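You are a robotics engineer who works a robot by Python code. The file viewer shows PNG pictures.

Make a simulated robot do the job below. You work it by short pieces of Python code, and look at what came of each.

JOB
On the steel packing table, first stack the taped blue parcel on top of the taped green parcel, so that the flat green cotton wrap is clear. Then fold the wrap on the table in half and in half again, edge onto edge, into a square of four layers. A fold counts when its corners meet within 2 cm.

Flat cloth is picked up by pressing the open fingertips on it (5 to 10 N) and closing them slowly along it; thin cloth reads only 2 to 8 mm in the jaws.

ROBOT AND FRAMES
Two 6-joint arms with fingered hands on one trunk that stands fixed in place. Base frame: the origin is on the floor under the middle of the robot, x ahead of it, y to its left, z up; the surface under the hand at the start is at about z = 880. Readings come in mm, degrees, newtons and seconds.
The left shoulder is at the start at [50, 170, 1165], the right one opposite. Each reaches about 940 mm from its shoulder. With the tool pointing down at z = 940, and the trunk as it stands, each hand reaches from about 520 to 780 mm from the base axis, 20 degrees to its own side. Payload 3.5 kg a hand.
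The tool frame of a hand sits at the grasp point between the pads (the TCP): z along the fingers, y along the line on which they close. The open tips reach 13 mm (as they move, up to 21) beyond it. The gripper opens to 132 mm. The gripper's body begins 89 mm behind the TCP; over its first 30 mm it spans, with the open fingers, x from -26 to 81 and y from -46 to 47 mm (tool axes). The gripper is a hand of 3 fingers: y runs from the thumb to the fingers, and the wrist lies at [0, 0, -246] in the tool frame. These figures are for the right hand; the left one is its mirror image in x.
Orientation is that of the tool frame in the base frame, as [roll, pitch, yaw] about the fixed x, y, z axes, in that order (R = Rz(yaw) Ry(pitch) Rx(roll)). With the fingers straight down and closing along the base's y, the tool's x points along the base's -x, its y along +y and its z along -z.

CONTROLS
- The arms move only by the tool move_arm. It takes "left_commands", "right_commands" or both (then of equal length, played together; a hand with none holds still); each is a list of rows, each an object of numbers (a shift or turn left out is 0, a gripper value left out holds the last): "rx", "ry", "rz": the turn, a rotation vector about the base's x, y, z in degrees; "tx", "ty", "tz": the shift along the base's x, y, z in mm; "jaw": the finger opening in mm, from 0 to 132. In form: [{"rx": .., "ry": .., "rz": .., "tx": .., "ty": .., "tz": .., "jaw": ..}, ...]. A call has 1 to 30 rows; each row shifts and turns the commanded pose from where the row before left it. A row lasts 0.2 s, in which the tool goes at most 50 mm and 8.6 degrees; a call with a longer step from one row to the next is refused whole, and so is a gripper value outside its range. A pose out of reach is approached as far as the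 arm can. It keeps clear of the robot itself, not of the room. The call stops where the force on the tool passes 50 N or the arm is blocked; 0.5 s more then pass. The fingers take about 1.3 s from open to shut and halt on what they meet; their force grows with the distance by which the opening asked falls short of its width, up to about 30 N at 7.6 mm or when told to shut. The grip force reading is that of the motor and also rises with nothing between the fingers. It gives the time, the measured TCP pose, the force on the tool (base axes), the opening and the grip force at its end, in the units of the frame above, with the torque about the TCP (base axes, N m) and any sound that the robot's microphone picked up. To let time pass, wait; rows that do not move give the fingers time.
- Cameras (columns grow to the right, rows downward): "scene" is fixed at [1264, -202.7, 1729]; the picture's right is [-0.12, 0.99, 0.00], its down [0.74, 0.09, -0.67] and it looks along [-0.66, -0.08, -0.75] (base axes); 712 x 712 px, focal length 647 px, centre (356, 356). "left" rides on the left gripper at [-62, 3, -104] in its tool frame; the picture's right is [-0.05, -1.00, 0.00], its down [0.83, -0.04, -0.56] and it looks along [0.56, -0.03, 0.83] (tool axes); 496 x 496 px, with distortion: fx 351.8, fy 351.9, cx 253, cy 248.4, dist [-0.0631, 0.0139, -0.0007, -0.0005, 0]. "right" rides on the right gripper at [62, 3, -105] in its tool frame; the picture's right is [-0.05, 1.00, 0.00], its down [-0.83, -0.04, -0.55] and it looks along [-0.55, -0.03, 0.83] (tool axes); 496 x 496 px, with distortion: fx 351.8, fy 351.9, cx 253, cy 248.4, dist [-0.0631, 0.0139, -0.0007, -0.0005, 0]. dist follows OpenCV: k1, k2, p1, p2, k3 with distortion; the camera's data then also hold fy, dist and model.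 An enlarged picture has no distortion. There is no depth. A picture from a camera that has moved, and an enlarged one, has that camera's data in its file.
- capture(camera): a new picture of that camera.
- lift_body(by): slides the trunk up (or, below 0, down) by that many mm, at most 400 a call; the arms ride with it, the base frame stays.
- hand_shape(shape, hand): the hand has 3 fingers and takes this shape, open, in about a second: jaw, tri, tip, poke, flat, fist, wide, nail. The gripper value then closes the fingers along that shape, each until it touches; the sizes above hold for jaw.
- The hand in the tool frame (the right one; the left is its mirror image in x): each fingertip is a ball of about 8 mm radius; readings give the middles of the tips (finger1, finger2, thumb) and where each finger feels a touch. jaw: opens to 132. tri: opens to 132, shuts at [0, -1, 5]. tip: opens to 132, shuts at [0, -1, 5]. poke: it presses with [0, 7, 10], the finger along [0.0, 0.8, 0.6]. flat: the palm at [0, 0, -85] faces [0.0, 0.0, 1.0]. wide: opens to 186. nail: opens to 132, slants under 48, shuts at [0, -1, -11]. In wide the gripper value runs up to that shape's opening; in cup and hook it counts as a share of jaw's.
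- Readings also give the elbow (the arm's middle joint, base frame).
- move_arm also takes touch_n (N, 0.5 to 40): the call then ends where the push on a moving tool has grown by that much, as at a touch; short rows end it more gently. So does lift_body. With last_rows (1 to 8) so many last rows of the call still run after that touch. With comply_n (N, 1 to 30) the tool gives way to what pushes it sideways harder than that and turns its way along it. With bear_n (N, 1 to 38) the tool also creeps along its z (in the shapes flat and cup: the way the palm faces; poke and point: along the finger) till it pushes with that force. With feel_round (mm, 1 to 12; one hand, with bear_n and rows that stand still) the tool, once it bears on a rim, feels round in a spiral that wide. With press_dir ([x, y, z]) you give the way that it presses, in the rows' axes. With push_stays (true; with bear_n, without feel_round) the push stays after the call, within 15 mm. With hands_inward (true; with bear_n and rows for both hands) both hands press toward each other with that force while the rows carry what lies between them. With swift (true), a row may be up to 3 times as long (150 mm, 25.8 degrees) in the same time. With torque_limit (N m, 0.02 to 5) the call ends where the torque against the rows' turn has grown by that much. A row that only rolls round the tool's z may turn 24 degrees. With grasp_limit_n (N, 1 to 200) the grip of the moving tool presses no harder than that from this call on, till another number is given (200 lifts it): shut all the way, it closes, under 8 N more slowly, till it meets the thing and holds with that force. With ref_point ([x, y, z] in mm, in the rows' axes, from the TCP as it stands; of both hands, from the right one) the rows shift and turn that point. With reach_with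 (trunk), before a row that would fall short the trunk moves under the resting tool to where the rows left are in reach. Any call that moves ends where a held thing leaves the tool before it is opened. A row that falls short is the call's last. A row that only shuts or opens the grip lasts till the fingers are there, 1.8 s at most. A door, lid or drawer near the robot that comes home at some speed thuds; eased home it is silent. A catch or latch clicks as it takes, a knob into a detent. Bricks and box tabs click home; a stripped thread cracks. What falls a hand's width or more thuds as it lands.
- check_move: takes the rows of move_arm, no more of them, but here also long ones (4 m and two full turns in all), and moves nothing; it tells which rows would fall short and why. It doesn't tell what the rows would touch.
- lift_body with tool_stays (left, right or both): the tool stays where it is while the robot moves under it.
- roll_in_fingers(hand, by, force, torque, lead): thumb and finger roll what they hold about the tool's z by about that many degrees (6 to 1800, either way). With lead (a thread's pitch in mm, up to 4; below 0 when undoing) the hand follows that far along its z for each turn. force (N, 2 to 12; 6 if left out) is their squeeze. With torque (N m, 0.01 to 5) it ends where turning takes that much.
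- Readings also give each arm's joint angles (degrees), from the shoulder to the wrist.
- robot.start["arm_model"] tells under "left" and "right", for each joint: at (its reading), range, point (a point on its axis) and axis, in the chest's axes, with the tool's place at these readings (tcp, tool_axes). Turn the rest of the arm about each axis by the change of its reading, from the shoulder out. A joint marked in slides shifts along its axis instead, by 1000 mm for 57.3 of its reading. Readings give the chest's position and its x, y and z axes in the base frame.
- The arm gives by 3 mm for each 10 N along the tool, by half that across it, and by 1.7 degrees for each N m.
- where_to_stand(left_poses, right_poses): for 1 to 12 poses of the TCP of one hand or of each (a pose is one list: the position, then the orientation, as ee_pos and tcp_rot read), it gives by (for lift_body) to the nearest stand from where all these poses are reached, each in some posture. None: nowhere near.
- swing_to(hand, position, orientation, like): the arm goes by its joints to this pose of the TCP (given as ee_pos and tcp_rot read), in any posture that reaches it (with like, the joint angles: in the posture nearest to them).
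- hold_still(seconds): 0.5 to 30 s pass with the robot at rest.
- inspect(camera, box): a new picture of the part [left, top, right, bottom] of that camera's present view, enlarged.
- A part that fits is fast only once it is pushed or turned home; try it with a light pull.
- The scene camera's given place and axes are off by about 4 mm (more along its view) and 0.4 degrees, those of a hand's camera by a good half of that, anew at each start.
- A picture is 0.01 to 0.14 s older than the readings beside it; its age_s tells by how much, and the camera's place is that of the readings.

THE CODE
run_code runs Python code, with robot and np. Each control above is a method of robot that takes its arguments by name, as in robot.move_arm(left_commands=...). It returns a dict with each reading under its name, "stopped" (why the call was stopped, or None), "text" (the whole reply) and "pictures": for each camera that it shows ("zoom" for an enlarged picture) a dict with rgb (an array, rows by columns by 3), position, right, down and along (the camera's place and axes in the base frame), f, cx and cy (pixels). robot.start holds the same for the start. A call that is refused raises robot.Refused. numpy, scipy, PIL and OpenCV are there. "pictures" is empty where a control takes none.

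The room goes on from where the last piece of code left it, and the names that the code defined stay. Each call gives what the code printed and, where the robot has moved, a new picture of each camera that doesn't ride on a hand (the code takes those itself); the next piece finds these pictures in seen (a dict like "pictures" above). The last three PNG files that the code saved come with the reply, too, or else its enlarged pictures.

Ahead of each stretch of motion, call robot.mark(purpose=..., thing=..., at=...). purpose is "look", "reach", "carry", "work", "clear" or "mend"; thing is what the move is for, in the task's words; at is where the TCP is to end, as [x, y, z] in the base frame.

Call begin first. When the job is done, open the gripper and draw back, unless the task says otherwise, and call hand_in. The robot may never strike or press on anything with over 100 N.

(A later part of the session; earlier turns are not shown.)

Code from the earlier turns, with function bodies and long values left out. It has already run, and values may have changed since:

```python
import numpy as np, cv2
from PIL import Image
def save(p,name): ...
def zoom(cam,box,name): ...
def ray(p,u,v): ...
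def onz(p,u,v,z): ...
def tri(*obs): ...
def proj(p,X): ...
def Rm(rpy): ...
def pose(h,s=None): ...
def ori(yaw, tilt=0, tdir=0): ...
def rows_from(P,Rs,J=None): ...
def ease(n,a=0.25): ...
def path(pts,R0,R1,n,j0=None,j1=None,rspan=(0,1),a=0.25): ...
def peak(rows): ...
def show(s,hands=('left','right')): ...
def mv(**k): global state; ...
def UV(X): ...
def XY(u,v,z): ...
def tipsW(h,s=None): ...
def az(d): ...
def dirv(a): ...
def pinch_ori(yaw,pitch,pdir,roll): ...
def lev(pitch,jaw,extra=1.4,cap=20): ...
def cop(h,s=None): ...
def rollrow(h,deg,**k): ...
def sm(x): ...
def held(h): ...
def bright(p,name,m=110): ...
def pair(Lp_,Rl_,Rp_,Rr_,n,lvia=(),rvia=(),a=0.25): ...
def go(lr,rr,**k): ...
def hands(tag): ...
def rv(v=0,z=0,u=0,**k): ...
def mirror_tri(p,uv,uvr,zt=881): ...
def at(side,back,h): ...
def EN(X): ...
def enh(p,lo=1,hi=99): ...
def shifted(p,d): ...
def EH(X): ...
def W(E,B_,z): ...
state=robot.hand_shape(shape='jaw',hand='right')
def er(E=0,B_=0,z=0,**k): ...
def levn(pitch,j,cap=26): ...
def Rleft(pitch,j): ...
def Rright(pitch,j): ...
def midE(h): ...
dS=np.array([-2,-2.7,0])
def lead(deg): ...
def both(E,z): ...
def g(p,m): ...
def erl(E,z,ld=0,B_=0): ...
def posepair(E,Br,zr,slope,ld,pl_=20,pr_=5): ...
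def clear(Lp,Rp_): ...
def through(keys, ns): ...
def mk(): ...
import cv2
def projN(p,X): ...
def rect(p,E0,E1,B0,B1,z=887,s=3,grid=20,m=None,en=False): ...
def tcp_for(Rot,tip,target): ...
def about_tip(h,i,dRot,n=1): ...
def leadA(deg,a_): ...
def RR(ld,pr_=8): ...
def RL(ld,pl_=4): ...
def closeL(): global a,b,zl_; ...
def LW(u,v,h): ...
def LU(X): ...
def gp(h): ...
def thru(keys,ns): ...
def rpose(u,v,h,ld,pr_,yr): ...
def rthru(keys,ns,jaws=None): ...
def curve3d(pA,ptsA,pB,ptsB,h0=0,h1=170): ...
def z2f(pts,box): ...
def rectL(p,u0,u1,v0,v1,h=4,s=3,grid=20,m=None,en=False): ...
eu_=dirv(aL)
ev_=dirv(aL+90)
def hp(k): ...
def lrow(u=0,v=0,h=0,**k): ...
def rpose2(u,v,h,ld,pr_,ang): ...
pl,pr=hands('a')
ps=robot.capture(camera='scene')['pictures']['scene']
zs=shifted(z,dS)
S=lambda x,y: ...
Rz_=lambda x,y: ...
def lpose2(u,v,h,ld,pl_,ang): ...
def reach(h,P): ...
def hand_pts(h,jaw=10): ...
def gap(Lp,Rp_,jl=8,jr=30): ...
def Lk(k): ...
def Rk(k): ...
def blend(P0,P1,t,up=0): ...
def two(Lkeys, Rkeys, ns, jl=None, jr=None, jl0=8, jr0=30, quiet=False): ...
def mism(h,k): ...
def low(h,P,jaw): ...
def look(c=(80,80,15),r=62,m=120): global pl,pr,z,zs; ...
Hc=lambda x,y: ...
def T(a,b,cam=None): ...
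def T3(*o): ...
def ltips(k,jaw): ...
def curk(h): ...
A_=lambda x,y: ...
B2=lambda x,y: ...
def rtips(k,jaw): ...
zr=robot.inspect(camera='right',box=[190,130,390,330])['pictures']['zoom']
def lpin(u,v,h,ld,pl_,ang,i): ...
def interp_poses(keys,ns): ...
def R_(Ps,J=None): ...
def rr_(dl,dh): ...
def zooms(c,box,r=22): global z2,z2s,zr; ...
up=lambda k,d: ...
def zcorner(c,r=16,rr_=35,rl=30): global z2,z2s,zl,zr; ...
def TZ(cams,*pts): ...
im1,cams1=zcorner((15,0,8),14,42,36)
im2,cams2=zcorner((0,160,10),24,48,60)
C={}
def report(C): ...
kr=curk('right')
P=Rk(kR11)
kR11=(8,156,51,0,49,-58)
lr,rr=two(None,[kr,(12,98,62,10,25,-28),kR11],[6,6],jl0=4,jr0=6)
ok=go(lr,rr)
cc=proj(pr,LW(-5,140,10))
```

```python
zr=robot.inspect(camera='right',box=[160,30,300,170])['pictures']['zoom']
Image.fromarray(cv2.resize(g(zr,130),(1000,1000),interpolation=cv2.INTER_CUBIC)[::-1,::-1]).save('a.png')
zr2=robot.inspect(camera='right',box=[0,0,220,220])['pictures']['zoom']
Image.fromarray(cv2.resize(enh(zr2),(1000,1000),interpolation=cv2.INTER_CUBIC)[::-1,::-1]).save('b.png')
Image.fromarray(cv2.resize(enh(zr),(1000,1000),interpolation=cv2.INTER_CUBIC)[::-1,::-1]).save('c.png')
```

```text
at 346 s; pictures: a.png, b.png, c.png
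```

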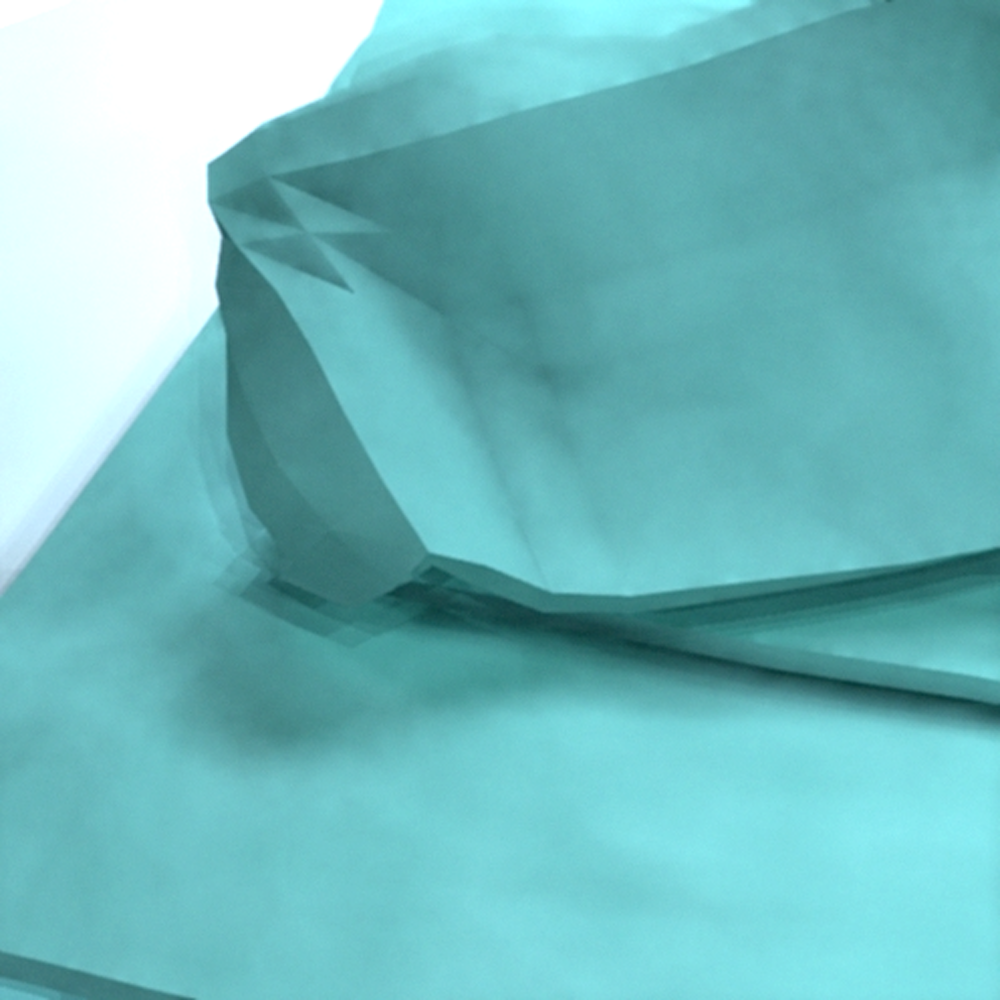

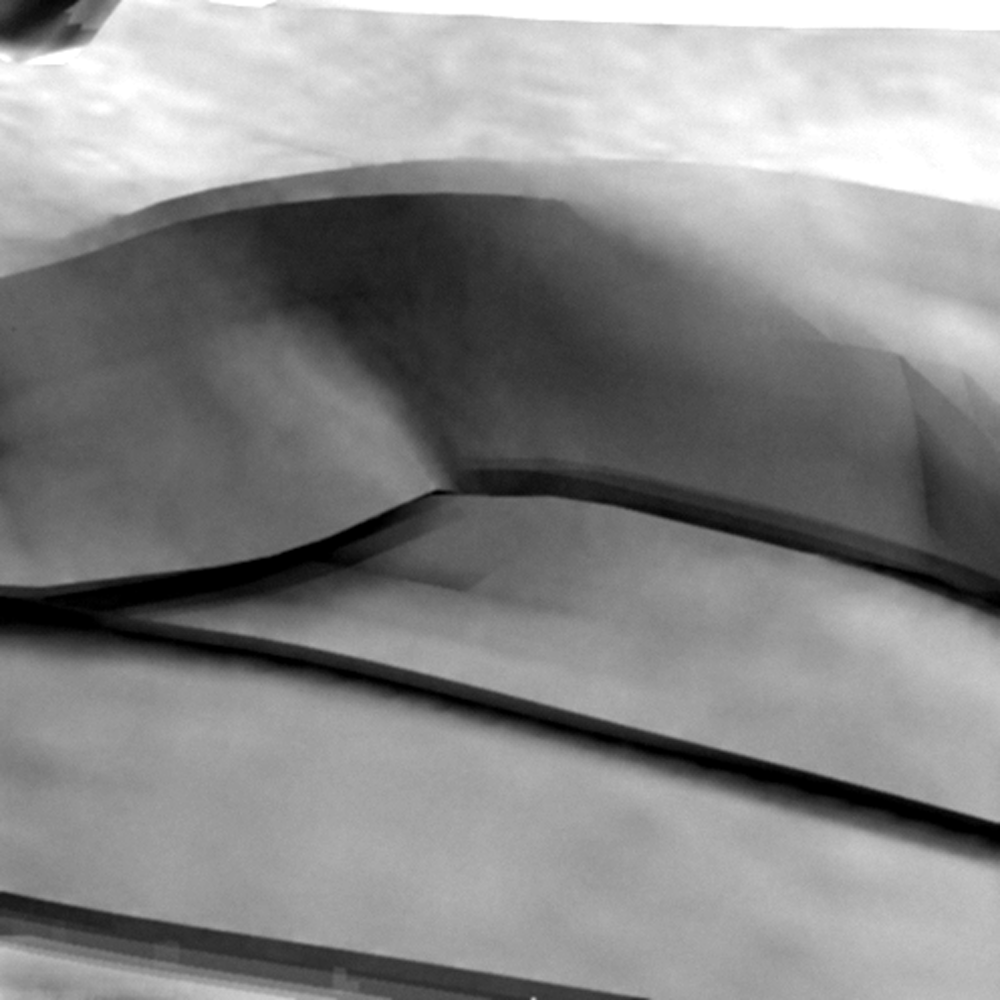

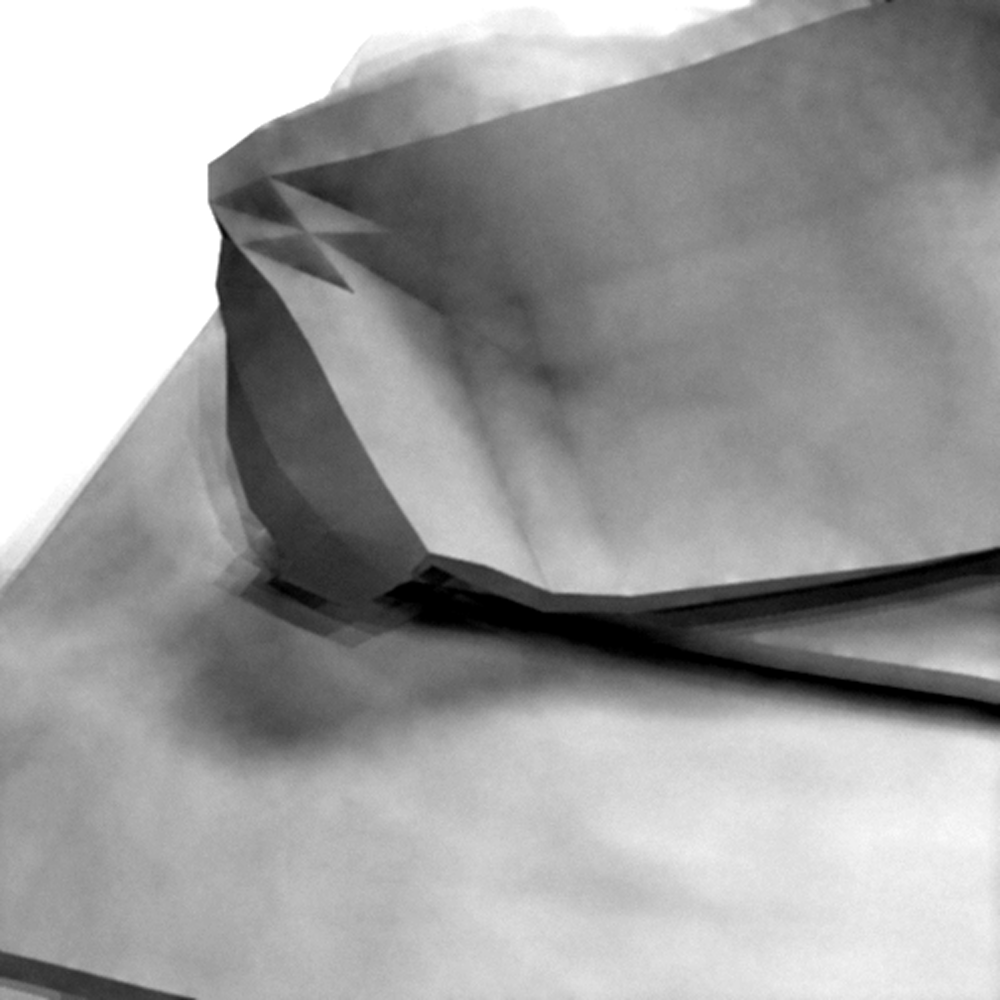

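```python
U_=lambda x,y:((999-x)*496/1000,(999-y)*496/1000)
for n_,p_,hs in (('P1',(430,555),(13.5,)),('P2',(350,605),(5,7)),('P3',(275,570),(5,7,10)),('Q',(215,215),(20,23,26)),('Fin',(600,630),(7,)),('tr',(545,595),(11,))):
    print(n_,[LU(onz(zr,*U_(*p_),880.5+h_)).round(1) for h_ in hs])
pr_side=pr
kR12=(-10,152,46,0,63,-24); P=Rk(kR12); print(LU(P[0]+P[1].apply([62,3,-105])).round(),low('right',P,6),reach('right',P),[LU(P[0]+P[1].apply(t)).round() for t in state['right_fingertips']])
lr,rr=two(None,[kR11,(-2,154,50,0,56,-41),kR12],[3,3],jl0=4,jr0=6)
robot.mark(purpose='look',thing='crease corner of the green cotton wrap',at=[float(x) for x in P[0]])
ok=go(lr,rr); print(ok,state['stopped'])
pr=robot.capture(camera='right')['pictures']['right']
Image.fromarray(cv2.resize(g(pr,150),(900,900),interpolation=cv2.INTER_CUBIC)[::-1,::-1]).save('a.png')
cc=proj(pr,LW(-3,143,11)); print(cc)
x0,y0=int(cc[0]-55),max(0,int(cc[1]-55)); zr=robot.inspect(camera='right',box=[x0,y0,x0+110,y0+110])['pictures']['zoom']
Image.fromarray(cv2.resize(g(zr,110),(1000,1000),interpolation=cv2.INTER_CUBIC)[::-1,::-1]).save('b.png')
```

```text
P1 [array([ -8.3, 143.2,  13.5])]
P2 [array([ -1.7, 151.4,   5. ]), array([ -4.4, 149.8,   7. ])]
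P3 [array([ -0.8, 156.3,   5. ]), array([ -3.5, 154.6,   7. ]), array([ -7.6, 151.9,  10. ])]
Q [array([  5.3, 163. ,  20. ]), array([ -0.2, 159.3,  23. ]), array([ -5.7, 155.6,  26. ])]
Fin [array([ -1. , 138.4,   7. ])]
tr [array([ -5.3, 139.1,  11. ])]
[-62.  39.  40.] (17.4, [66.0, 3.0, -112.0]) 666 [array([-19., 152.,  35.]), array([-17., 163.,  56.]), array([  3., 147.,  45.])]
clear 365 gap (87, (0, -33, -25), (0, -51, -47)) reach 611 666
right hand would fall short: row 3, 4, 5, 6 (row 3: joint 5 at its end (1 is at the shoulder); short by 3.0 mm and 3.0 degrees; no clear posture reaches the last pose from here; it does with the tool turned by [8.0, -11.0, -27.0] degrees about the base axes; with reach_with the robot looks for a place from which the rows are in reach)
left fingertips at the last pose, as now bent (base frame): [[667.0, -121.0, 934.0], [644.0, -120.0, 930.0], [653.0, -139.0, 942.0]]
right fingertips at the last pose, as now bent (base frame): [[523.0, -243.0, 913.0], [516.0, -235.0, 934.0], [538.0, -227.0, 924.0]]
False None
[231.2  91.9]
at 346 s; pictures: scene, a.png, b.png
```

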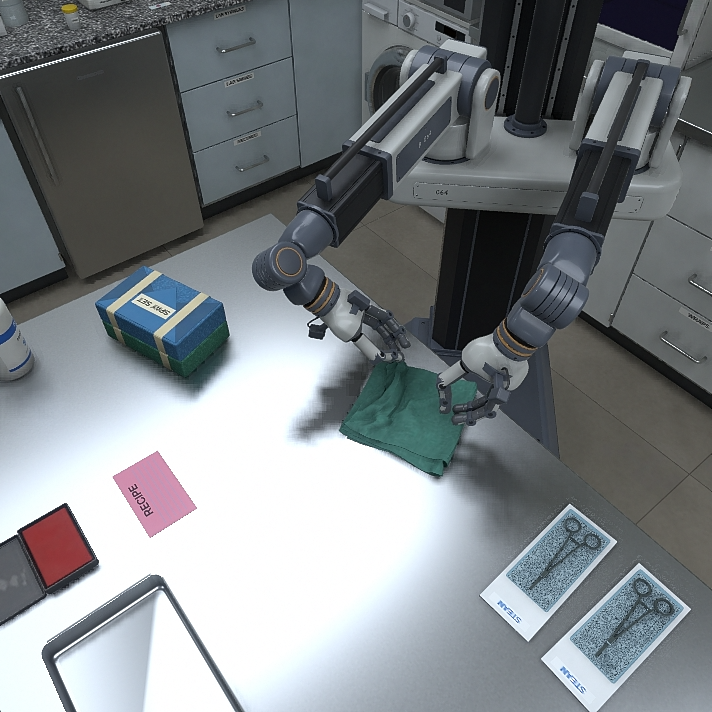

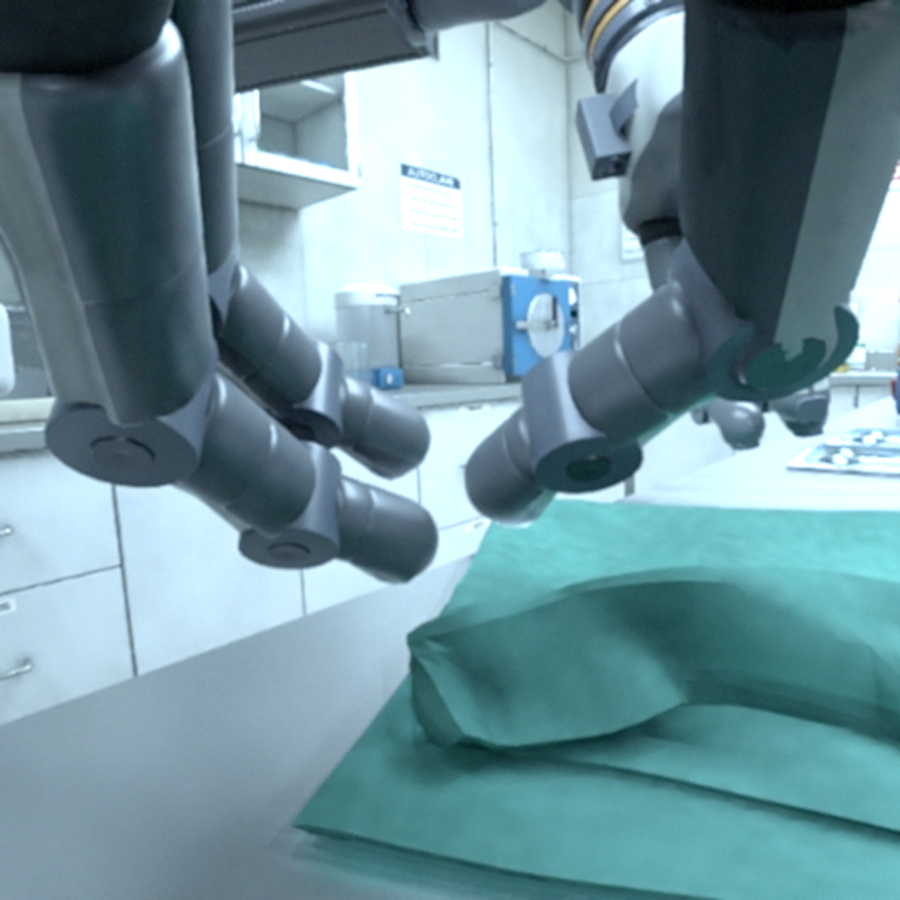

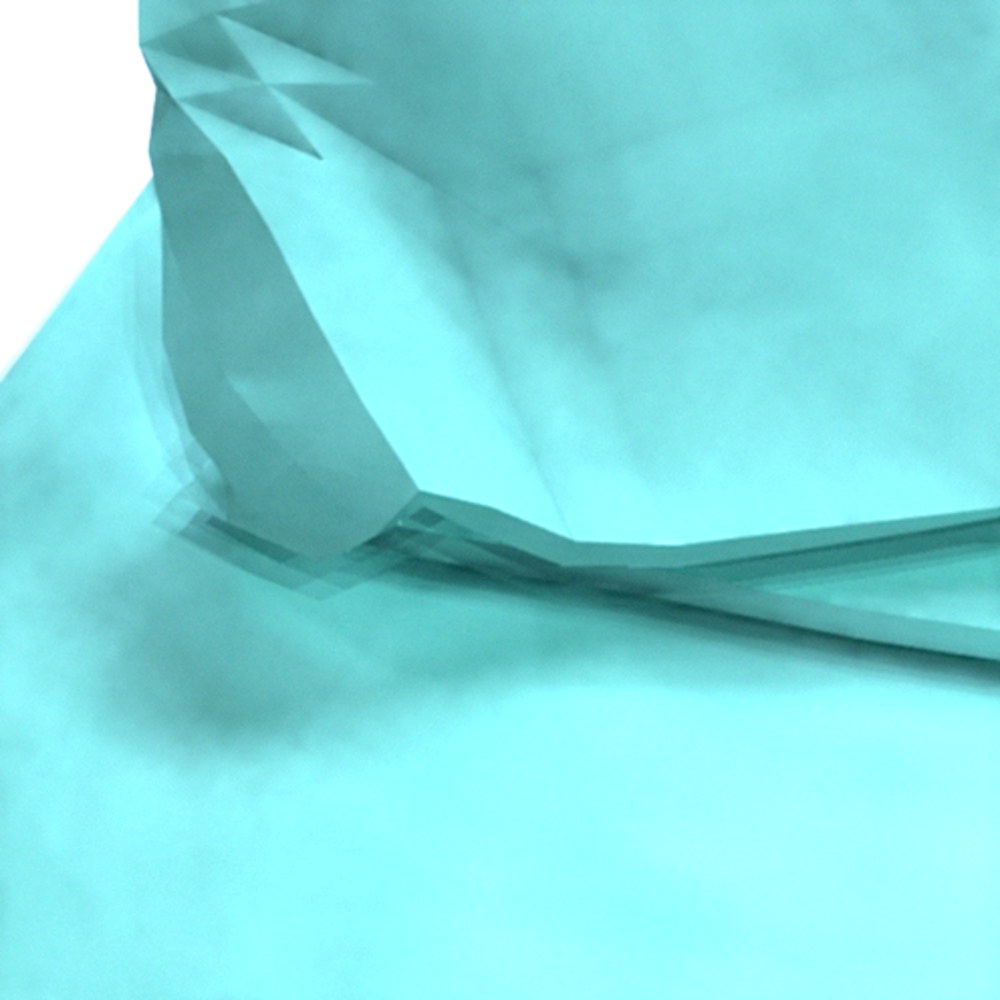

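```python
def rtip_pose(u,v,h,ld,pr_,ang,t):
    P=Rk((0,0,0,ld,pr_,ang)); return LW(u,v,h)-P[1].apply(t),P[1]
t40=np.array([12,28,5.]); o=(20,28,-35)
Ph=rtip_pose(-5.5,153.3,33,*o,t40); Pe=rtip_pose(3,148,13,*o,t40)
for t in ([12,28,5],[-12,28,5],[0,-29,4]): print(LU(Pe[0]+Pe[1].apply(t)).round(1))
print(low('right',Pe,40),reach('right',Pe))
Lpin=lpin(122,128,15,-24,8,15,1); print(clear(Lpin,Pe),gap(Lpin,Pe,3,40),reach('left',Lpin),[LU(Lpin[0]+Lpin[1].apply(t)).round() for t in state['left_fingertips']])
RP=interp_poses([pose('right'),rtip_pose(-6,153,42,14,34,-42,t40),Ph],[4,3])
LP=interp_poses([pose('left'),lpin(124,126,34,-24,8,16,1),Lpin],[4,3])
print(min(clear(a,b) for a,b in zip(LP,RP)),min(gap(a,b,3,40) for a,b in zip(LP,RP)),[low('right',b,40)[0] for b in RP])
lr=R_(LP); rr=R_(RP,[None,20,32,40,40,40,40,40])
print(robot.check_move(left_commands=lr,right_commands=rr)['text'], max(np.linalg.norm([r['rx'],r['ry'],r['rz']]) for r in rr))
```

```text
[  3. 148.  13.]
[ 12.  167.6  23.6]
[ 50.9 126.9  38.6]
(5.8, [12.0, 28.0, 4.0]) 517
317 (20, (0, -51, -47), (0, -54, -40)) 609 [array([130., 105.,  19.]), array([122., 128.,  15.]), array([108., 112.,  27.])]
324 (26, (0, -51, -47), (0, -45, -25)) [36.1, 36.6, 36.3, 35.6, 34.8, 33.1, 29.9, 25.8]
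every row is in reach
left fingertips at the last pose, as now bent (base frame): [[641.0, -140.0, 900.0], [617.0, -135.0, 896.0], [624.0, -155.0, 908.0]]
right fingertips at the last pose, as now bent (base frame): [[545.0, -224.0, 918.0], [532.0, -206.0, 928.0], [558.0, -207.0, 931.0]] 6.246278021433145
at 346 s; pictures: scene
```

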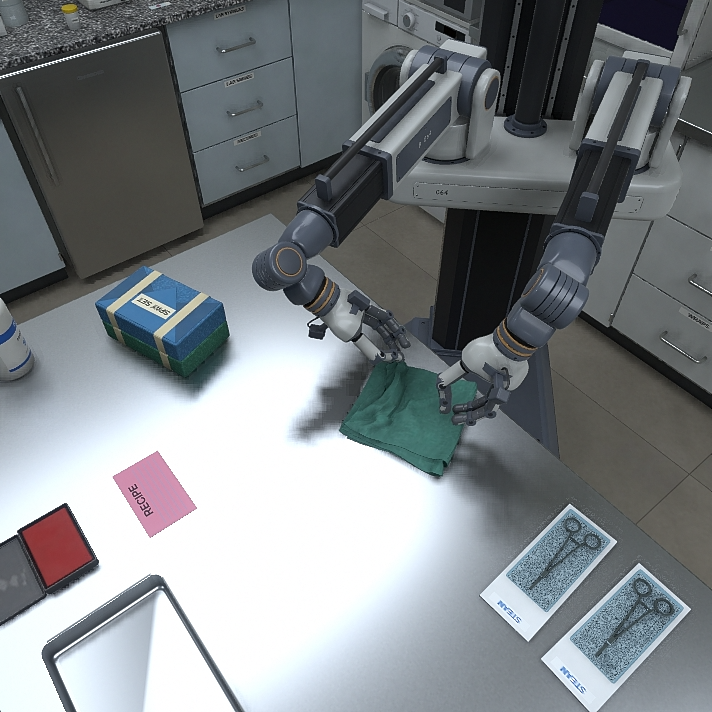

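```python
robot.mark(purpose='reach',thing='crease corner of the green cotton wrap',at=[float(x) for x in Ph[0]])
ok=go(lr,rr); print(ok,state['stopped'])
mv(left_commands=[{},{},{}],bear_n=5,press_dir=[0,0,-1],push_stays=True); show(state)
print([LU(t).round(1) for t in tipsW('left')],[LU(t).round(1) for t in tipsW('right')])
look(c=(15,140,10),r=40)
cc=proj(pr,LW(-3,150,14)); print(cc)
x0,y0=int(cc[0]-70),max(0,int(cc[1]-70)); zr=robot.inspect(camera='right',box=[x0,y0,x0+140,y0+140])['pictures']['zoom']
Image.fromarray(cv2.resize(g(zr,110),(1000,1000),interpolation=cv2.INTER_CUBIC)[::-1,::-1]).save('c.png')
```

```text
True None
t 348.7 stopped None
left [624.6, -144.3, 900.7] [-156.2, 7.2, 166.7] F [-1.1, 0.2, 1.0] M [-0.05, -0.03, 0.02] open 2.7 grip 0.1 tips [[-11.8, 10.3, 4.4], [12.2, 9.5, 5.4], [0.0, -10.8, 4.3]] q [-20.2, 86.3, 0.0, 10.8, 23.5, -77.2, 92.0]
right [546.5, -214.0, 930.7] [-157.7, 26.2, -55.7] F [-0.6, -0.4, 0.8] M [0.01, 0.01, -0.01] open 40.2 grip 0.1 tips [[11.4, 28.1, 5.1], [-12.2, 28.5, 5.0], [-0.1, -29.0, 4.3]] q [20.7, 86.8, 0.0, 5.1, 33.2, -93.9, 130.6]
    left_mean force: [-0.21, -0.34, 0.18]
    left_still pressing with: 5
    right_mean force: [-0.35, -0.11, -0.01]
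    left joints allow a turn about the tool's z of: [260.0, -80.0]
    chest position: [1.4, 0.0, 1163.9]
[array([129.6, 106.9,  13.6]), array([121.2, 129.1,  10. ]), array([107.3, 113.1,  20.6])] [array([ -5.1, 154.1,  31.4]), array([  3.3, 173.5,  41.7]), array([ 42.9, 132.7,  56.5])]
[332. 147.]
at 349 s; pictures: scene, b.png, a.png, c.png
```

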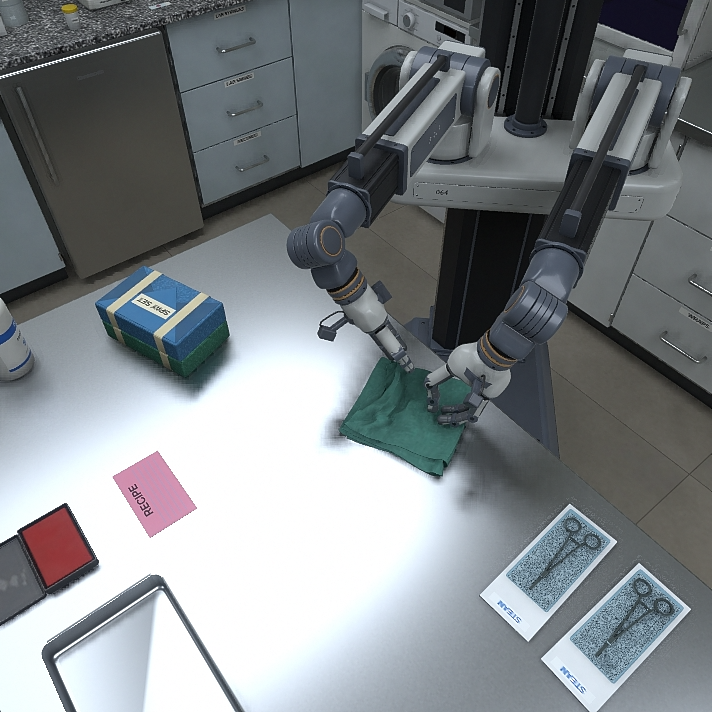

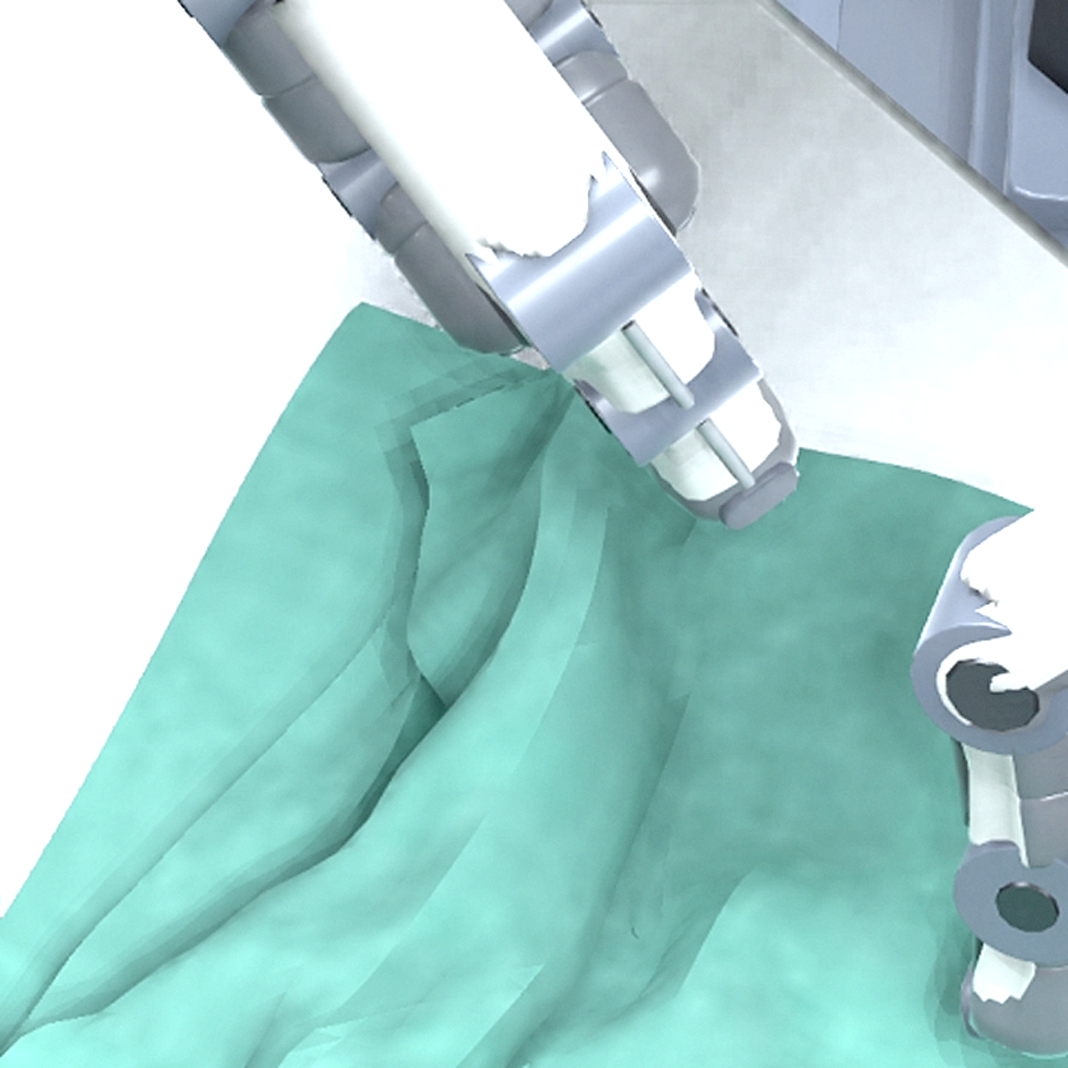

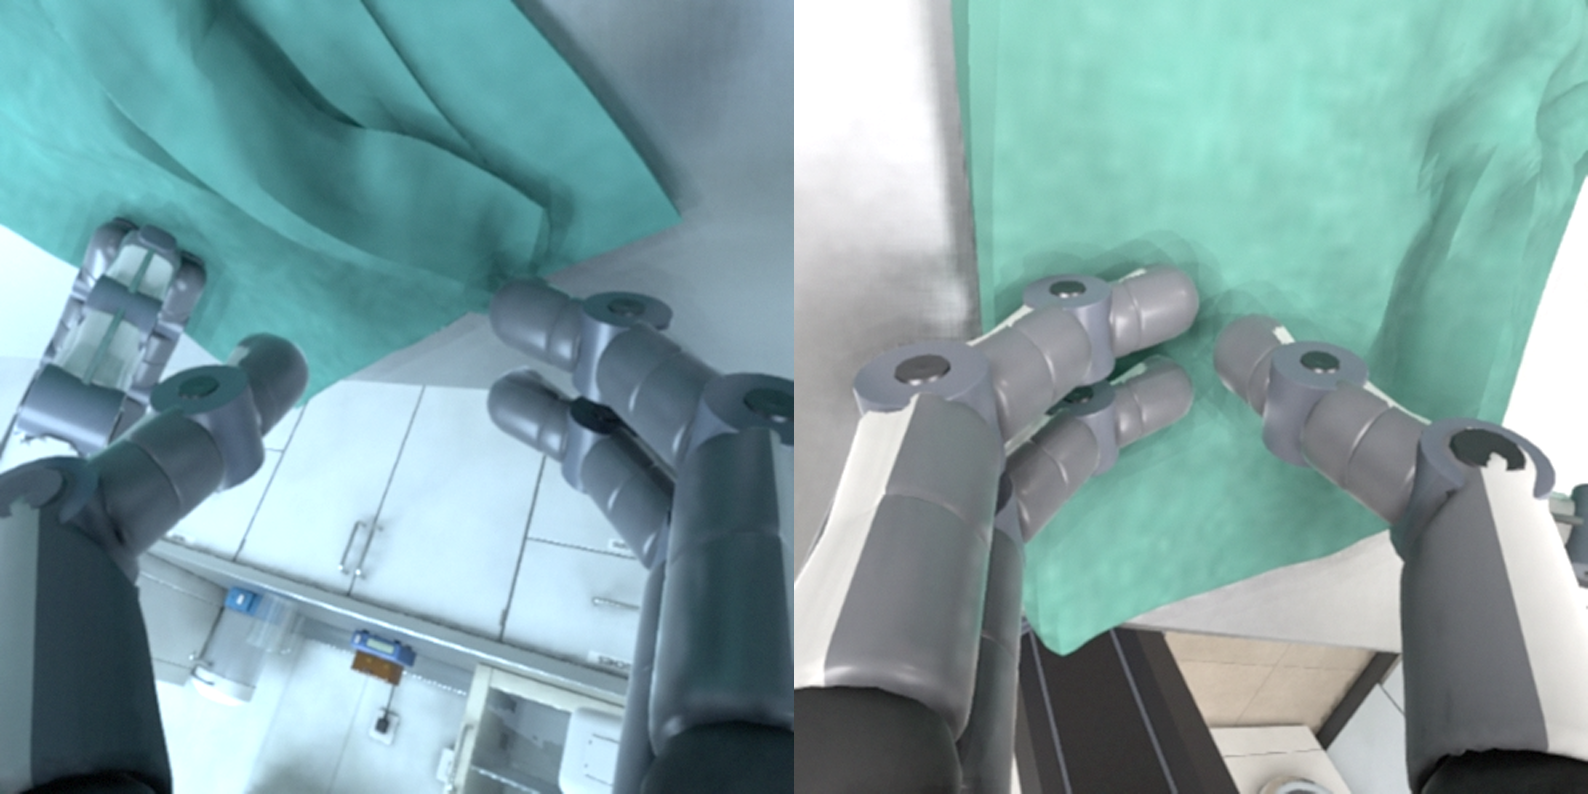

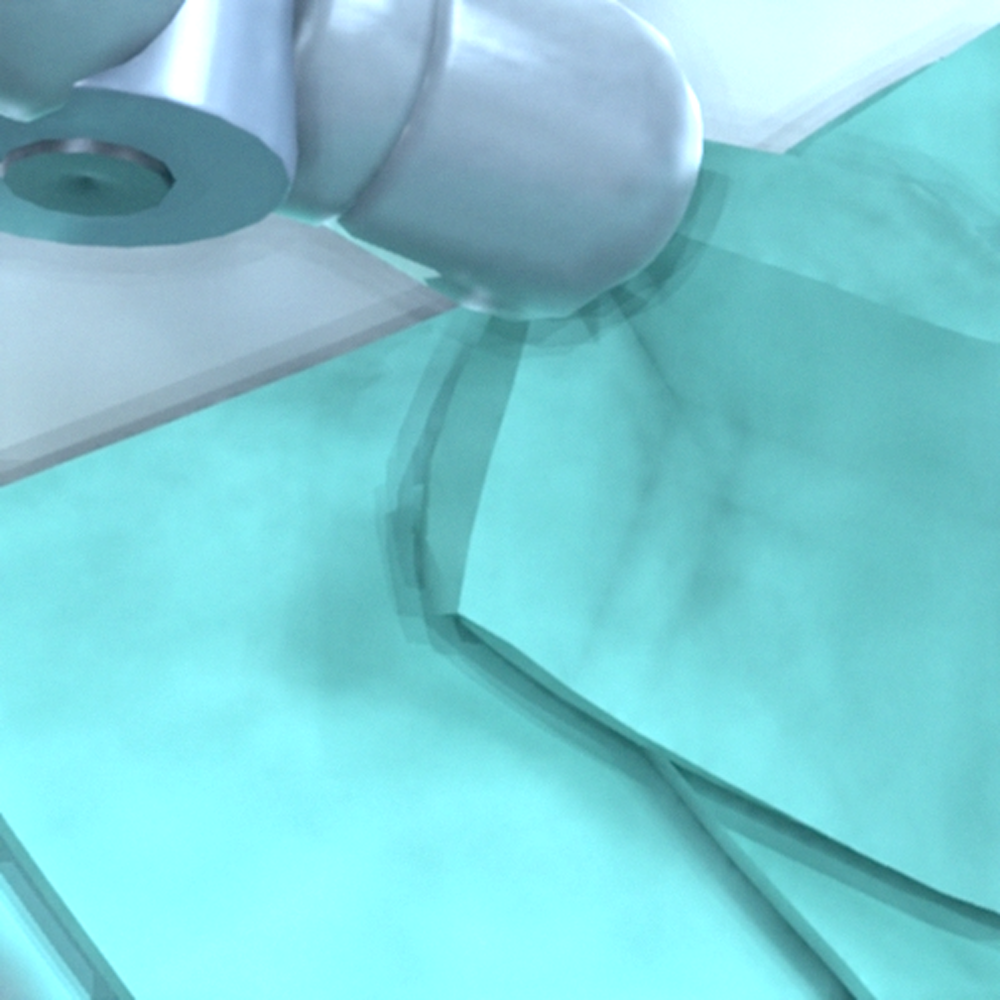

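```python
def inv(x): return (999-x[0]*1000/496,999-x[1]*1000/496)
cam0=np.array(pr_side['position'])
for n_,X in (('P1',LW(-8.3,143.2,13.5)),('P2',LW(-1.7,151.4,5)),('P3',LW(-0.8,156.3,5)),('Q',LW(5.3,163,20))):
    d=X-cam0; print(n_,[(h_,LU(cam0+d*(880.5+h_-cam0[2])/d[2]).round(1).tolist()[:2],np.round(inv(proj(zr,cam0+d*(880.5+h_-cam0[2])/d[2]))).tolist()) for h_ in ({'P1':(11,12.5,14,15.5),'Q':(16,18,20,22)}.get(n_,(5,6.5,8,9.5)))])
print('ball',inv(proj(zr,tipsW('right')[0])))
```

```text
P1 [(11, [-4.7, 145.2], [506.0, 611.0]), (12.5, [-6.9, 144.0], [483.0, 619.0]), (14, [-9.0, 142.8], [460.0, 628.0]), (15.5, [-11.2, 141.6], [436.0, 638.0])]
P2 [(5, [-1.7, 151.4], [481.0, 586.0]), (6.5, [-3.7, 150.2], [462.0, 593.0]), (8, [-5.7, 149.0], [442.0, 601.0]), (9.5, [-7.8, 147.8], [422.0, 609.0])]
P3 [(5, [-0.8, 156.3], [457.0, 516.0]), (6.5, [-2.8, 155.0], [439.0, 523.0]), (8, [-4.9, 153.7], [420.0, 530.0]), (9.5, [-6.9, 152.4], [400.0, 538.0])]
Q [(16, [12.6, 167.9], [620.0, 186.0]), (18, [9.0, 165.5], [592.0, 197.0]), (20, [5.3, 163.0], [563.0, 209.0]), (22, [1.6, 160.5], [532.0, 221.0])]
ball (np.float64(510.64777278206356), np.float64(183.99760784648072))
at 349 s; pictures: none, as the robot has not moved
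```

```python
ni=np.array([0.79,-0.62])
rows=[lrow(0.3,-0.3,-5),lrow(0.3,-0.3,-3.5),lrow(*(ni*2),-2),lrow(*(ni*2),-2.5),lrow(*(ni*1.5),-2.5),lrow(*(ni*0.7),-2.5)]
robot.mark(purpose='work',thing='flatten the crease corner of the green cotton wrap',at=[float(x) for x in pose('right')[0]+eu_*5.5-ev_*4.4-[0,0,18]])
mv(right_commands=rows+[{}]); show(state)
print([LU(t).round(1) for t in tipsW('right')])
def lookc(c=(-3,150,10),r=70):
    global zr
    look(c=(15,140,10),r=40)
    cc=proj(pr,LW(*c)); x0,y0=int(cc[0]-r),max(0,int(cc[1]-r)); zr=robot.inspect(camera='right',box=[x0,y0,x0+2*r,y0+2*r])['pictures']['zoom']
    Image.fromarray(cv2.resize(g(zr,110),(1000,1000),interpolation=cv2.INTER_CUBIC)[::-1,::-1]).save('c.png')
lookc()
```

```text
t 350.5 stopped None
left [623.8, -143.4, 897.7] [-156.1, 7.2, 166.9] F [-0.3, 1.2, 6.1] M [0.06, 0.08, -0.03] open 3.1 grip 0.1 tips [[-11.8, 10.3, 4.4], [11.9, 7.8, 3.9], [0.0, -10.8, 4.3]] q [-20.2, 86.1, 0.0, 10.8, 23.5, -76.9, 91.9]
right [553.2, -212.2, 912.4] [-157.7, 26.2, -55.7] F [-0.5, 1.0, 0.1] M [-0.03, 0.0, -0.03] open 40.2 grip 0.1 tips [[11.5, 26.7, 5.6], [-12.2, 28.5, 5.0], [-0.1, -29.0, 4.3]] q [20.2, 84.8, 0.0, 5.4, 33.2, -92.0, 129.9]
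    left_still pressing with: 5
    right joints allow a turn about the tool's z of: [40.0, -300.0]
    chest position: [1.0, -0.8, 1165.5]
[array([  1.2, 148.5,  13.1]), array([  8.3, 168.7,  23.4]), array([ 47.9, 127.9,  38.2])]
at 350 s; pictures: scene, b.png, a.png, c.png
```

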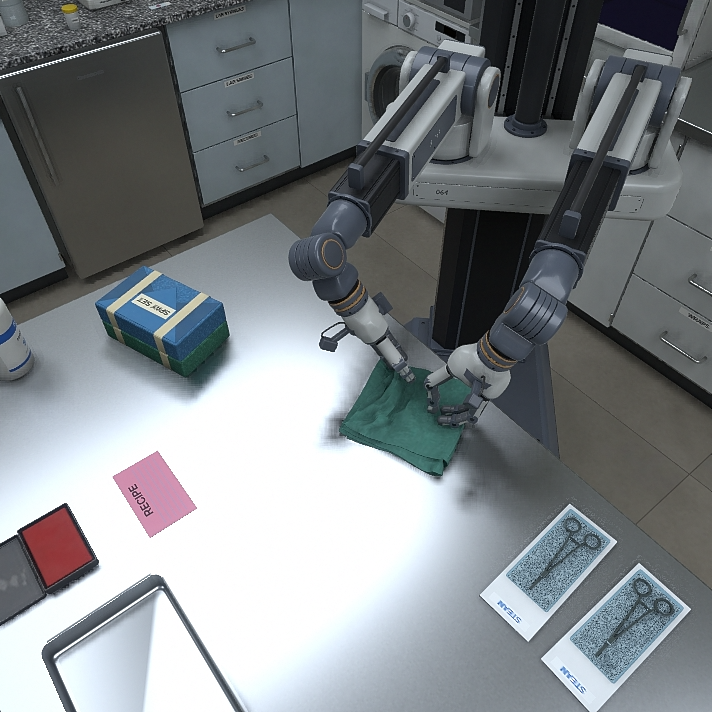

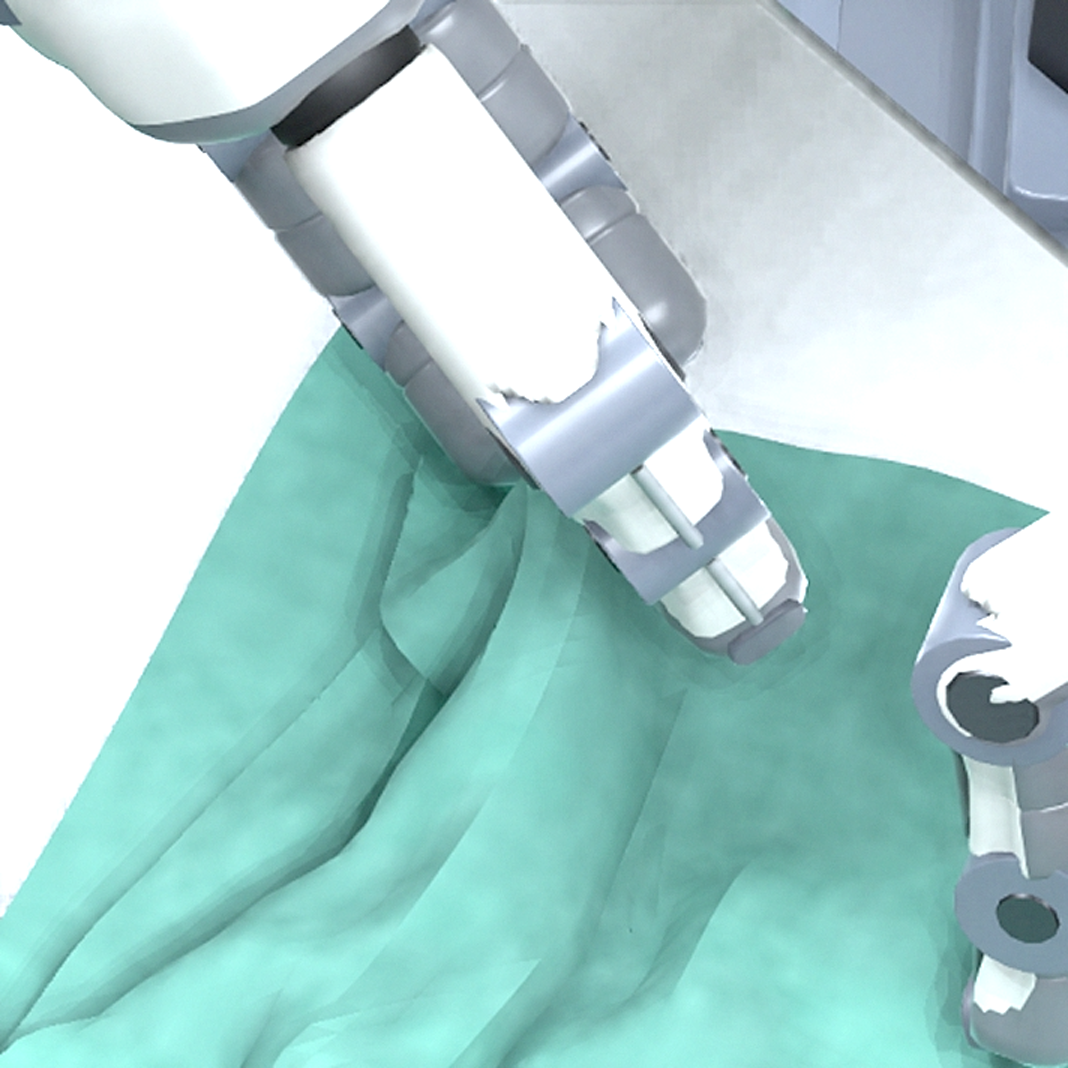

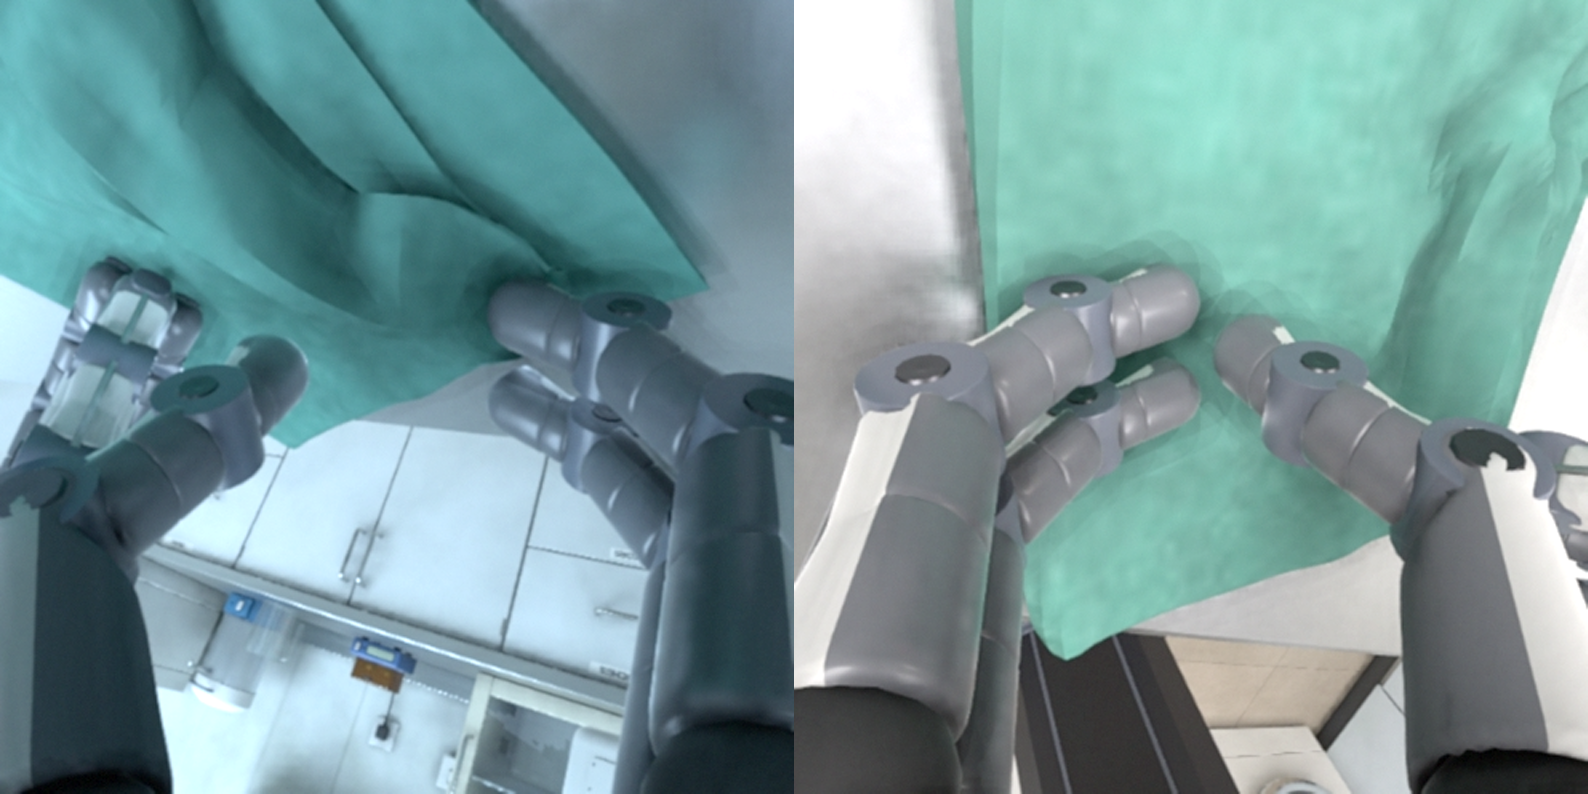

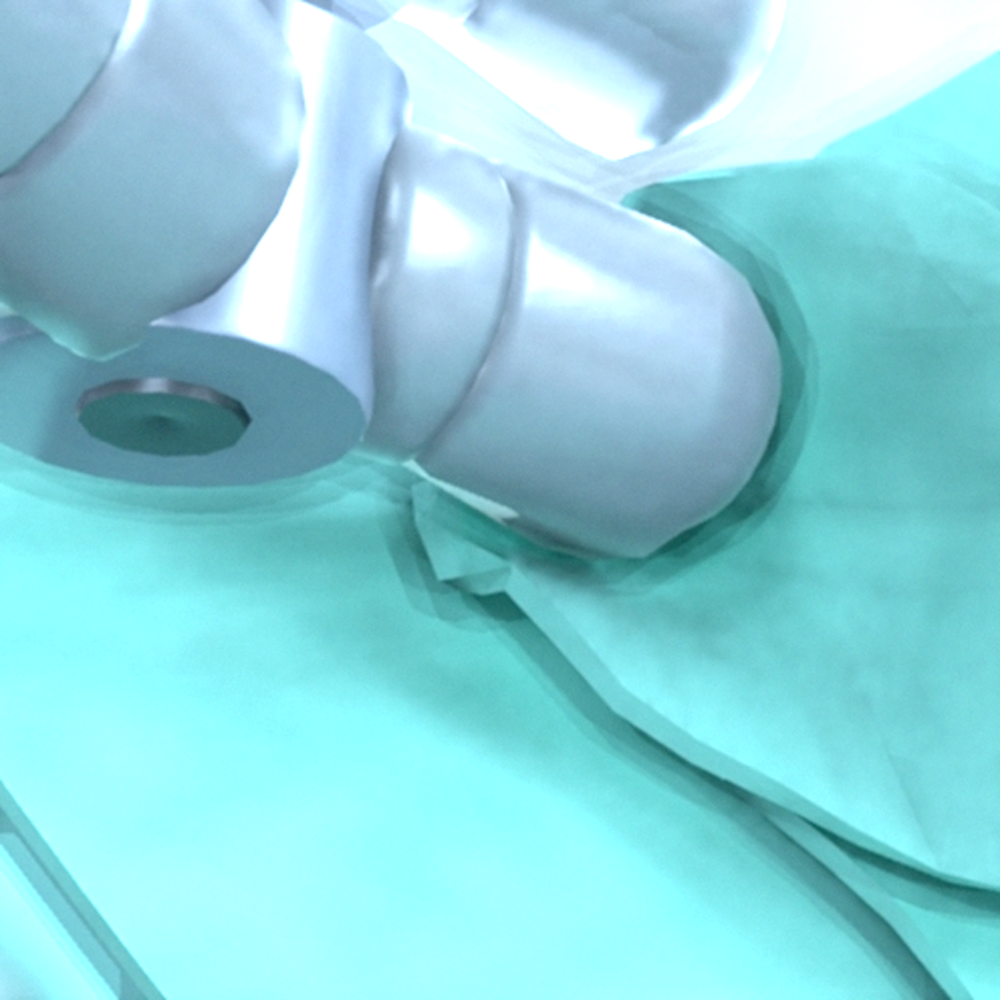

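```python
robot.mark(purpose='work',thing='draw the crease corner of the green cotton wrap onto the lower one',at=[float(x) for x in pose('right')[0]-eu_*21+ev_*3])
mv(right_commands=[{},{}]+[lrow(-4.2,0.6,0) for _ in range(5)],bear_n=2,press_dir=[0,0,-1]); show(state)
print([LU(t).round(1) for t in tipsW('right')])
lookc(c=(-20,155,10),r=80)
```

```text
t 352.4 stopped None
left [625.8, -144.4, 898.5] [-156.0, 7.2, 166.9] F [0.1, -0.5, 5.6] M [0.0, 0.05, -0.02] open 3.2 grip 0.0 tips [[-11.8, 10.3, 4.4], [11.9, 9.0, 5.3], [0.0, -10.8, 4.3]] q [-20.2, 86.2, 0.0, 10.8, 23.5, -77.1, 92.0]
right [539.9, -227.1, 910.6] [-157.6, 26.2, -55.7] F [0.9, 1.2, 1.6] M [0.01, -0.01, -0.01] open 39.7 grip 0.0 tips [[11.5, 26.7, 5.6], [-12.2, 28.5, 5.0], [-0.1, -29.0, 4.3]] q [22.4, 84.5, 0.0, 5.1, 32.9, -92.9, 127.8]
    left_still pressing with: 5
    right joints allow a turn about the tool's z of: [40.0, -300.0]
    chest position: [1.0, -0.8, 1165.5]
[array([-18.4, 152.2,  11.2]), array([-11.3, 172.4,  21.6]), array([ 28.3, 131.5,  36.5])]
at 352 s; pictures: scene, b.png, a.png, c.png
```

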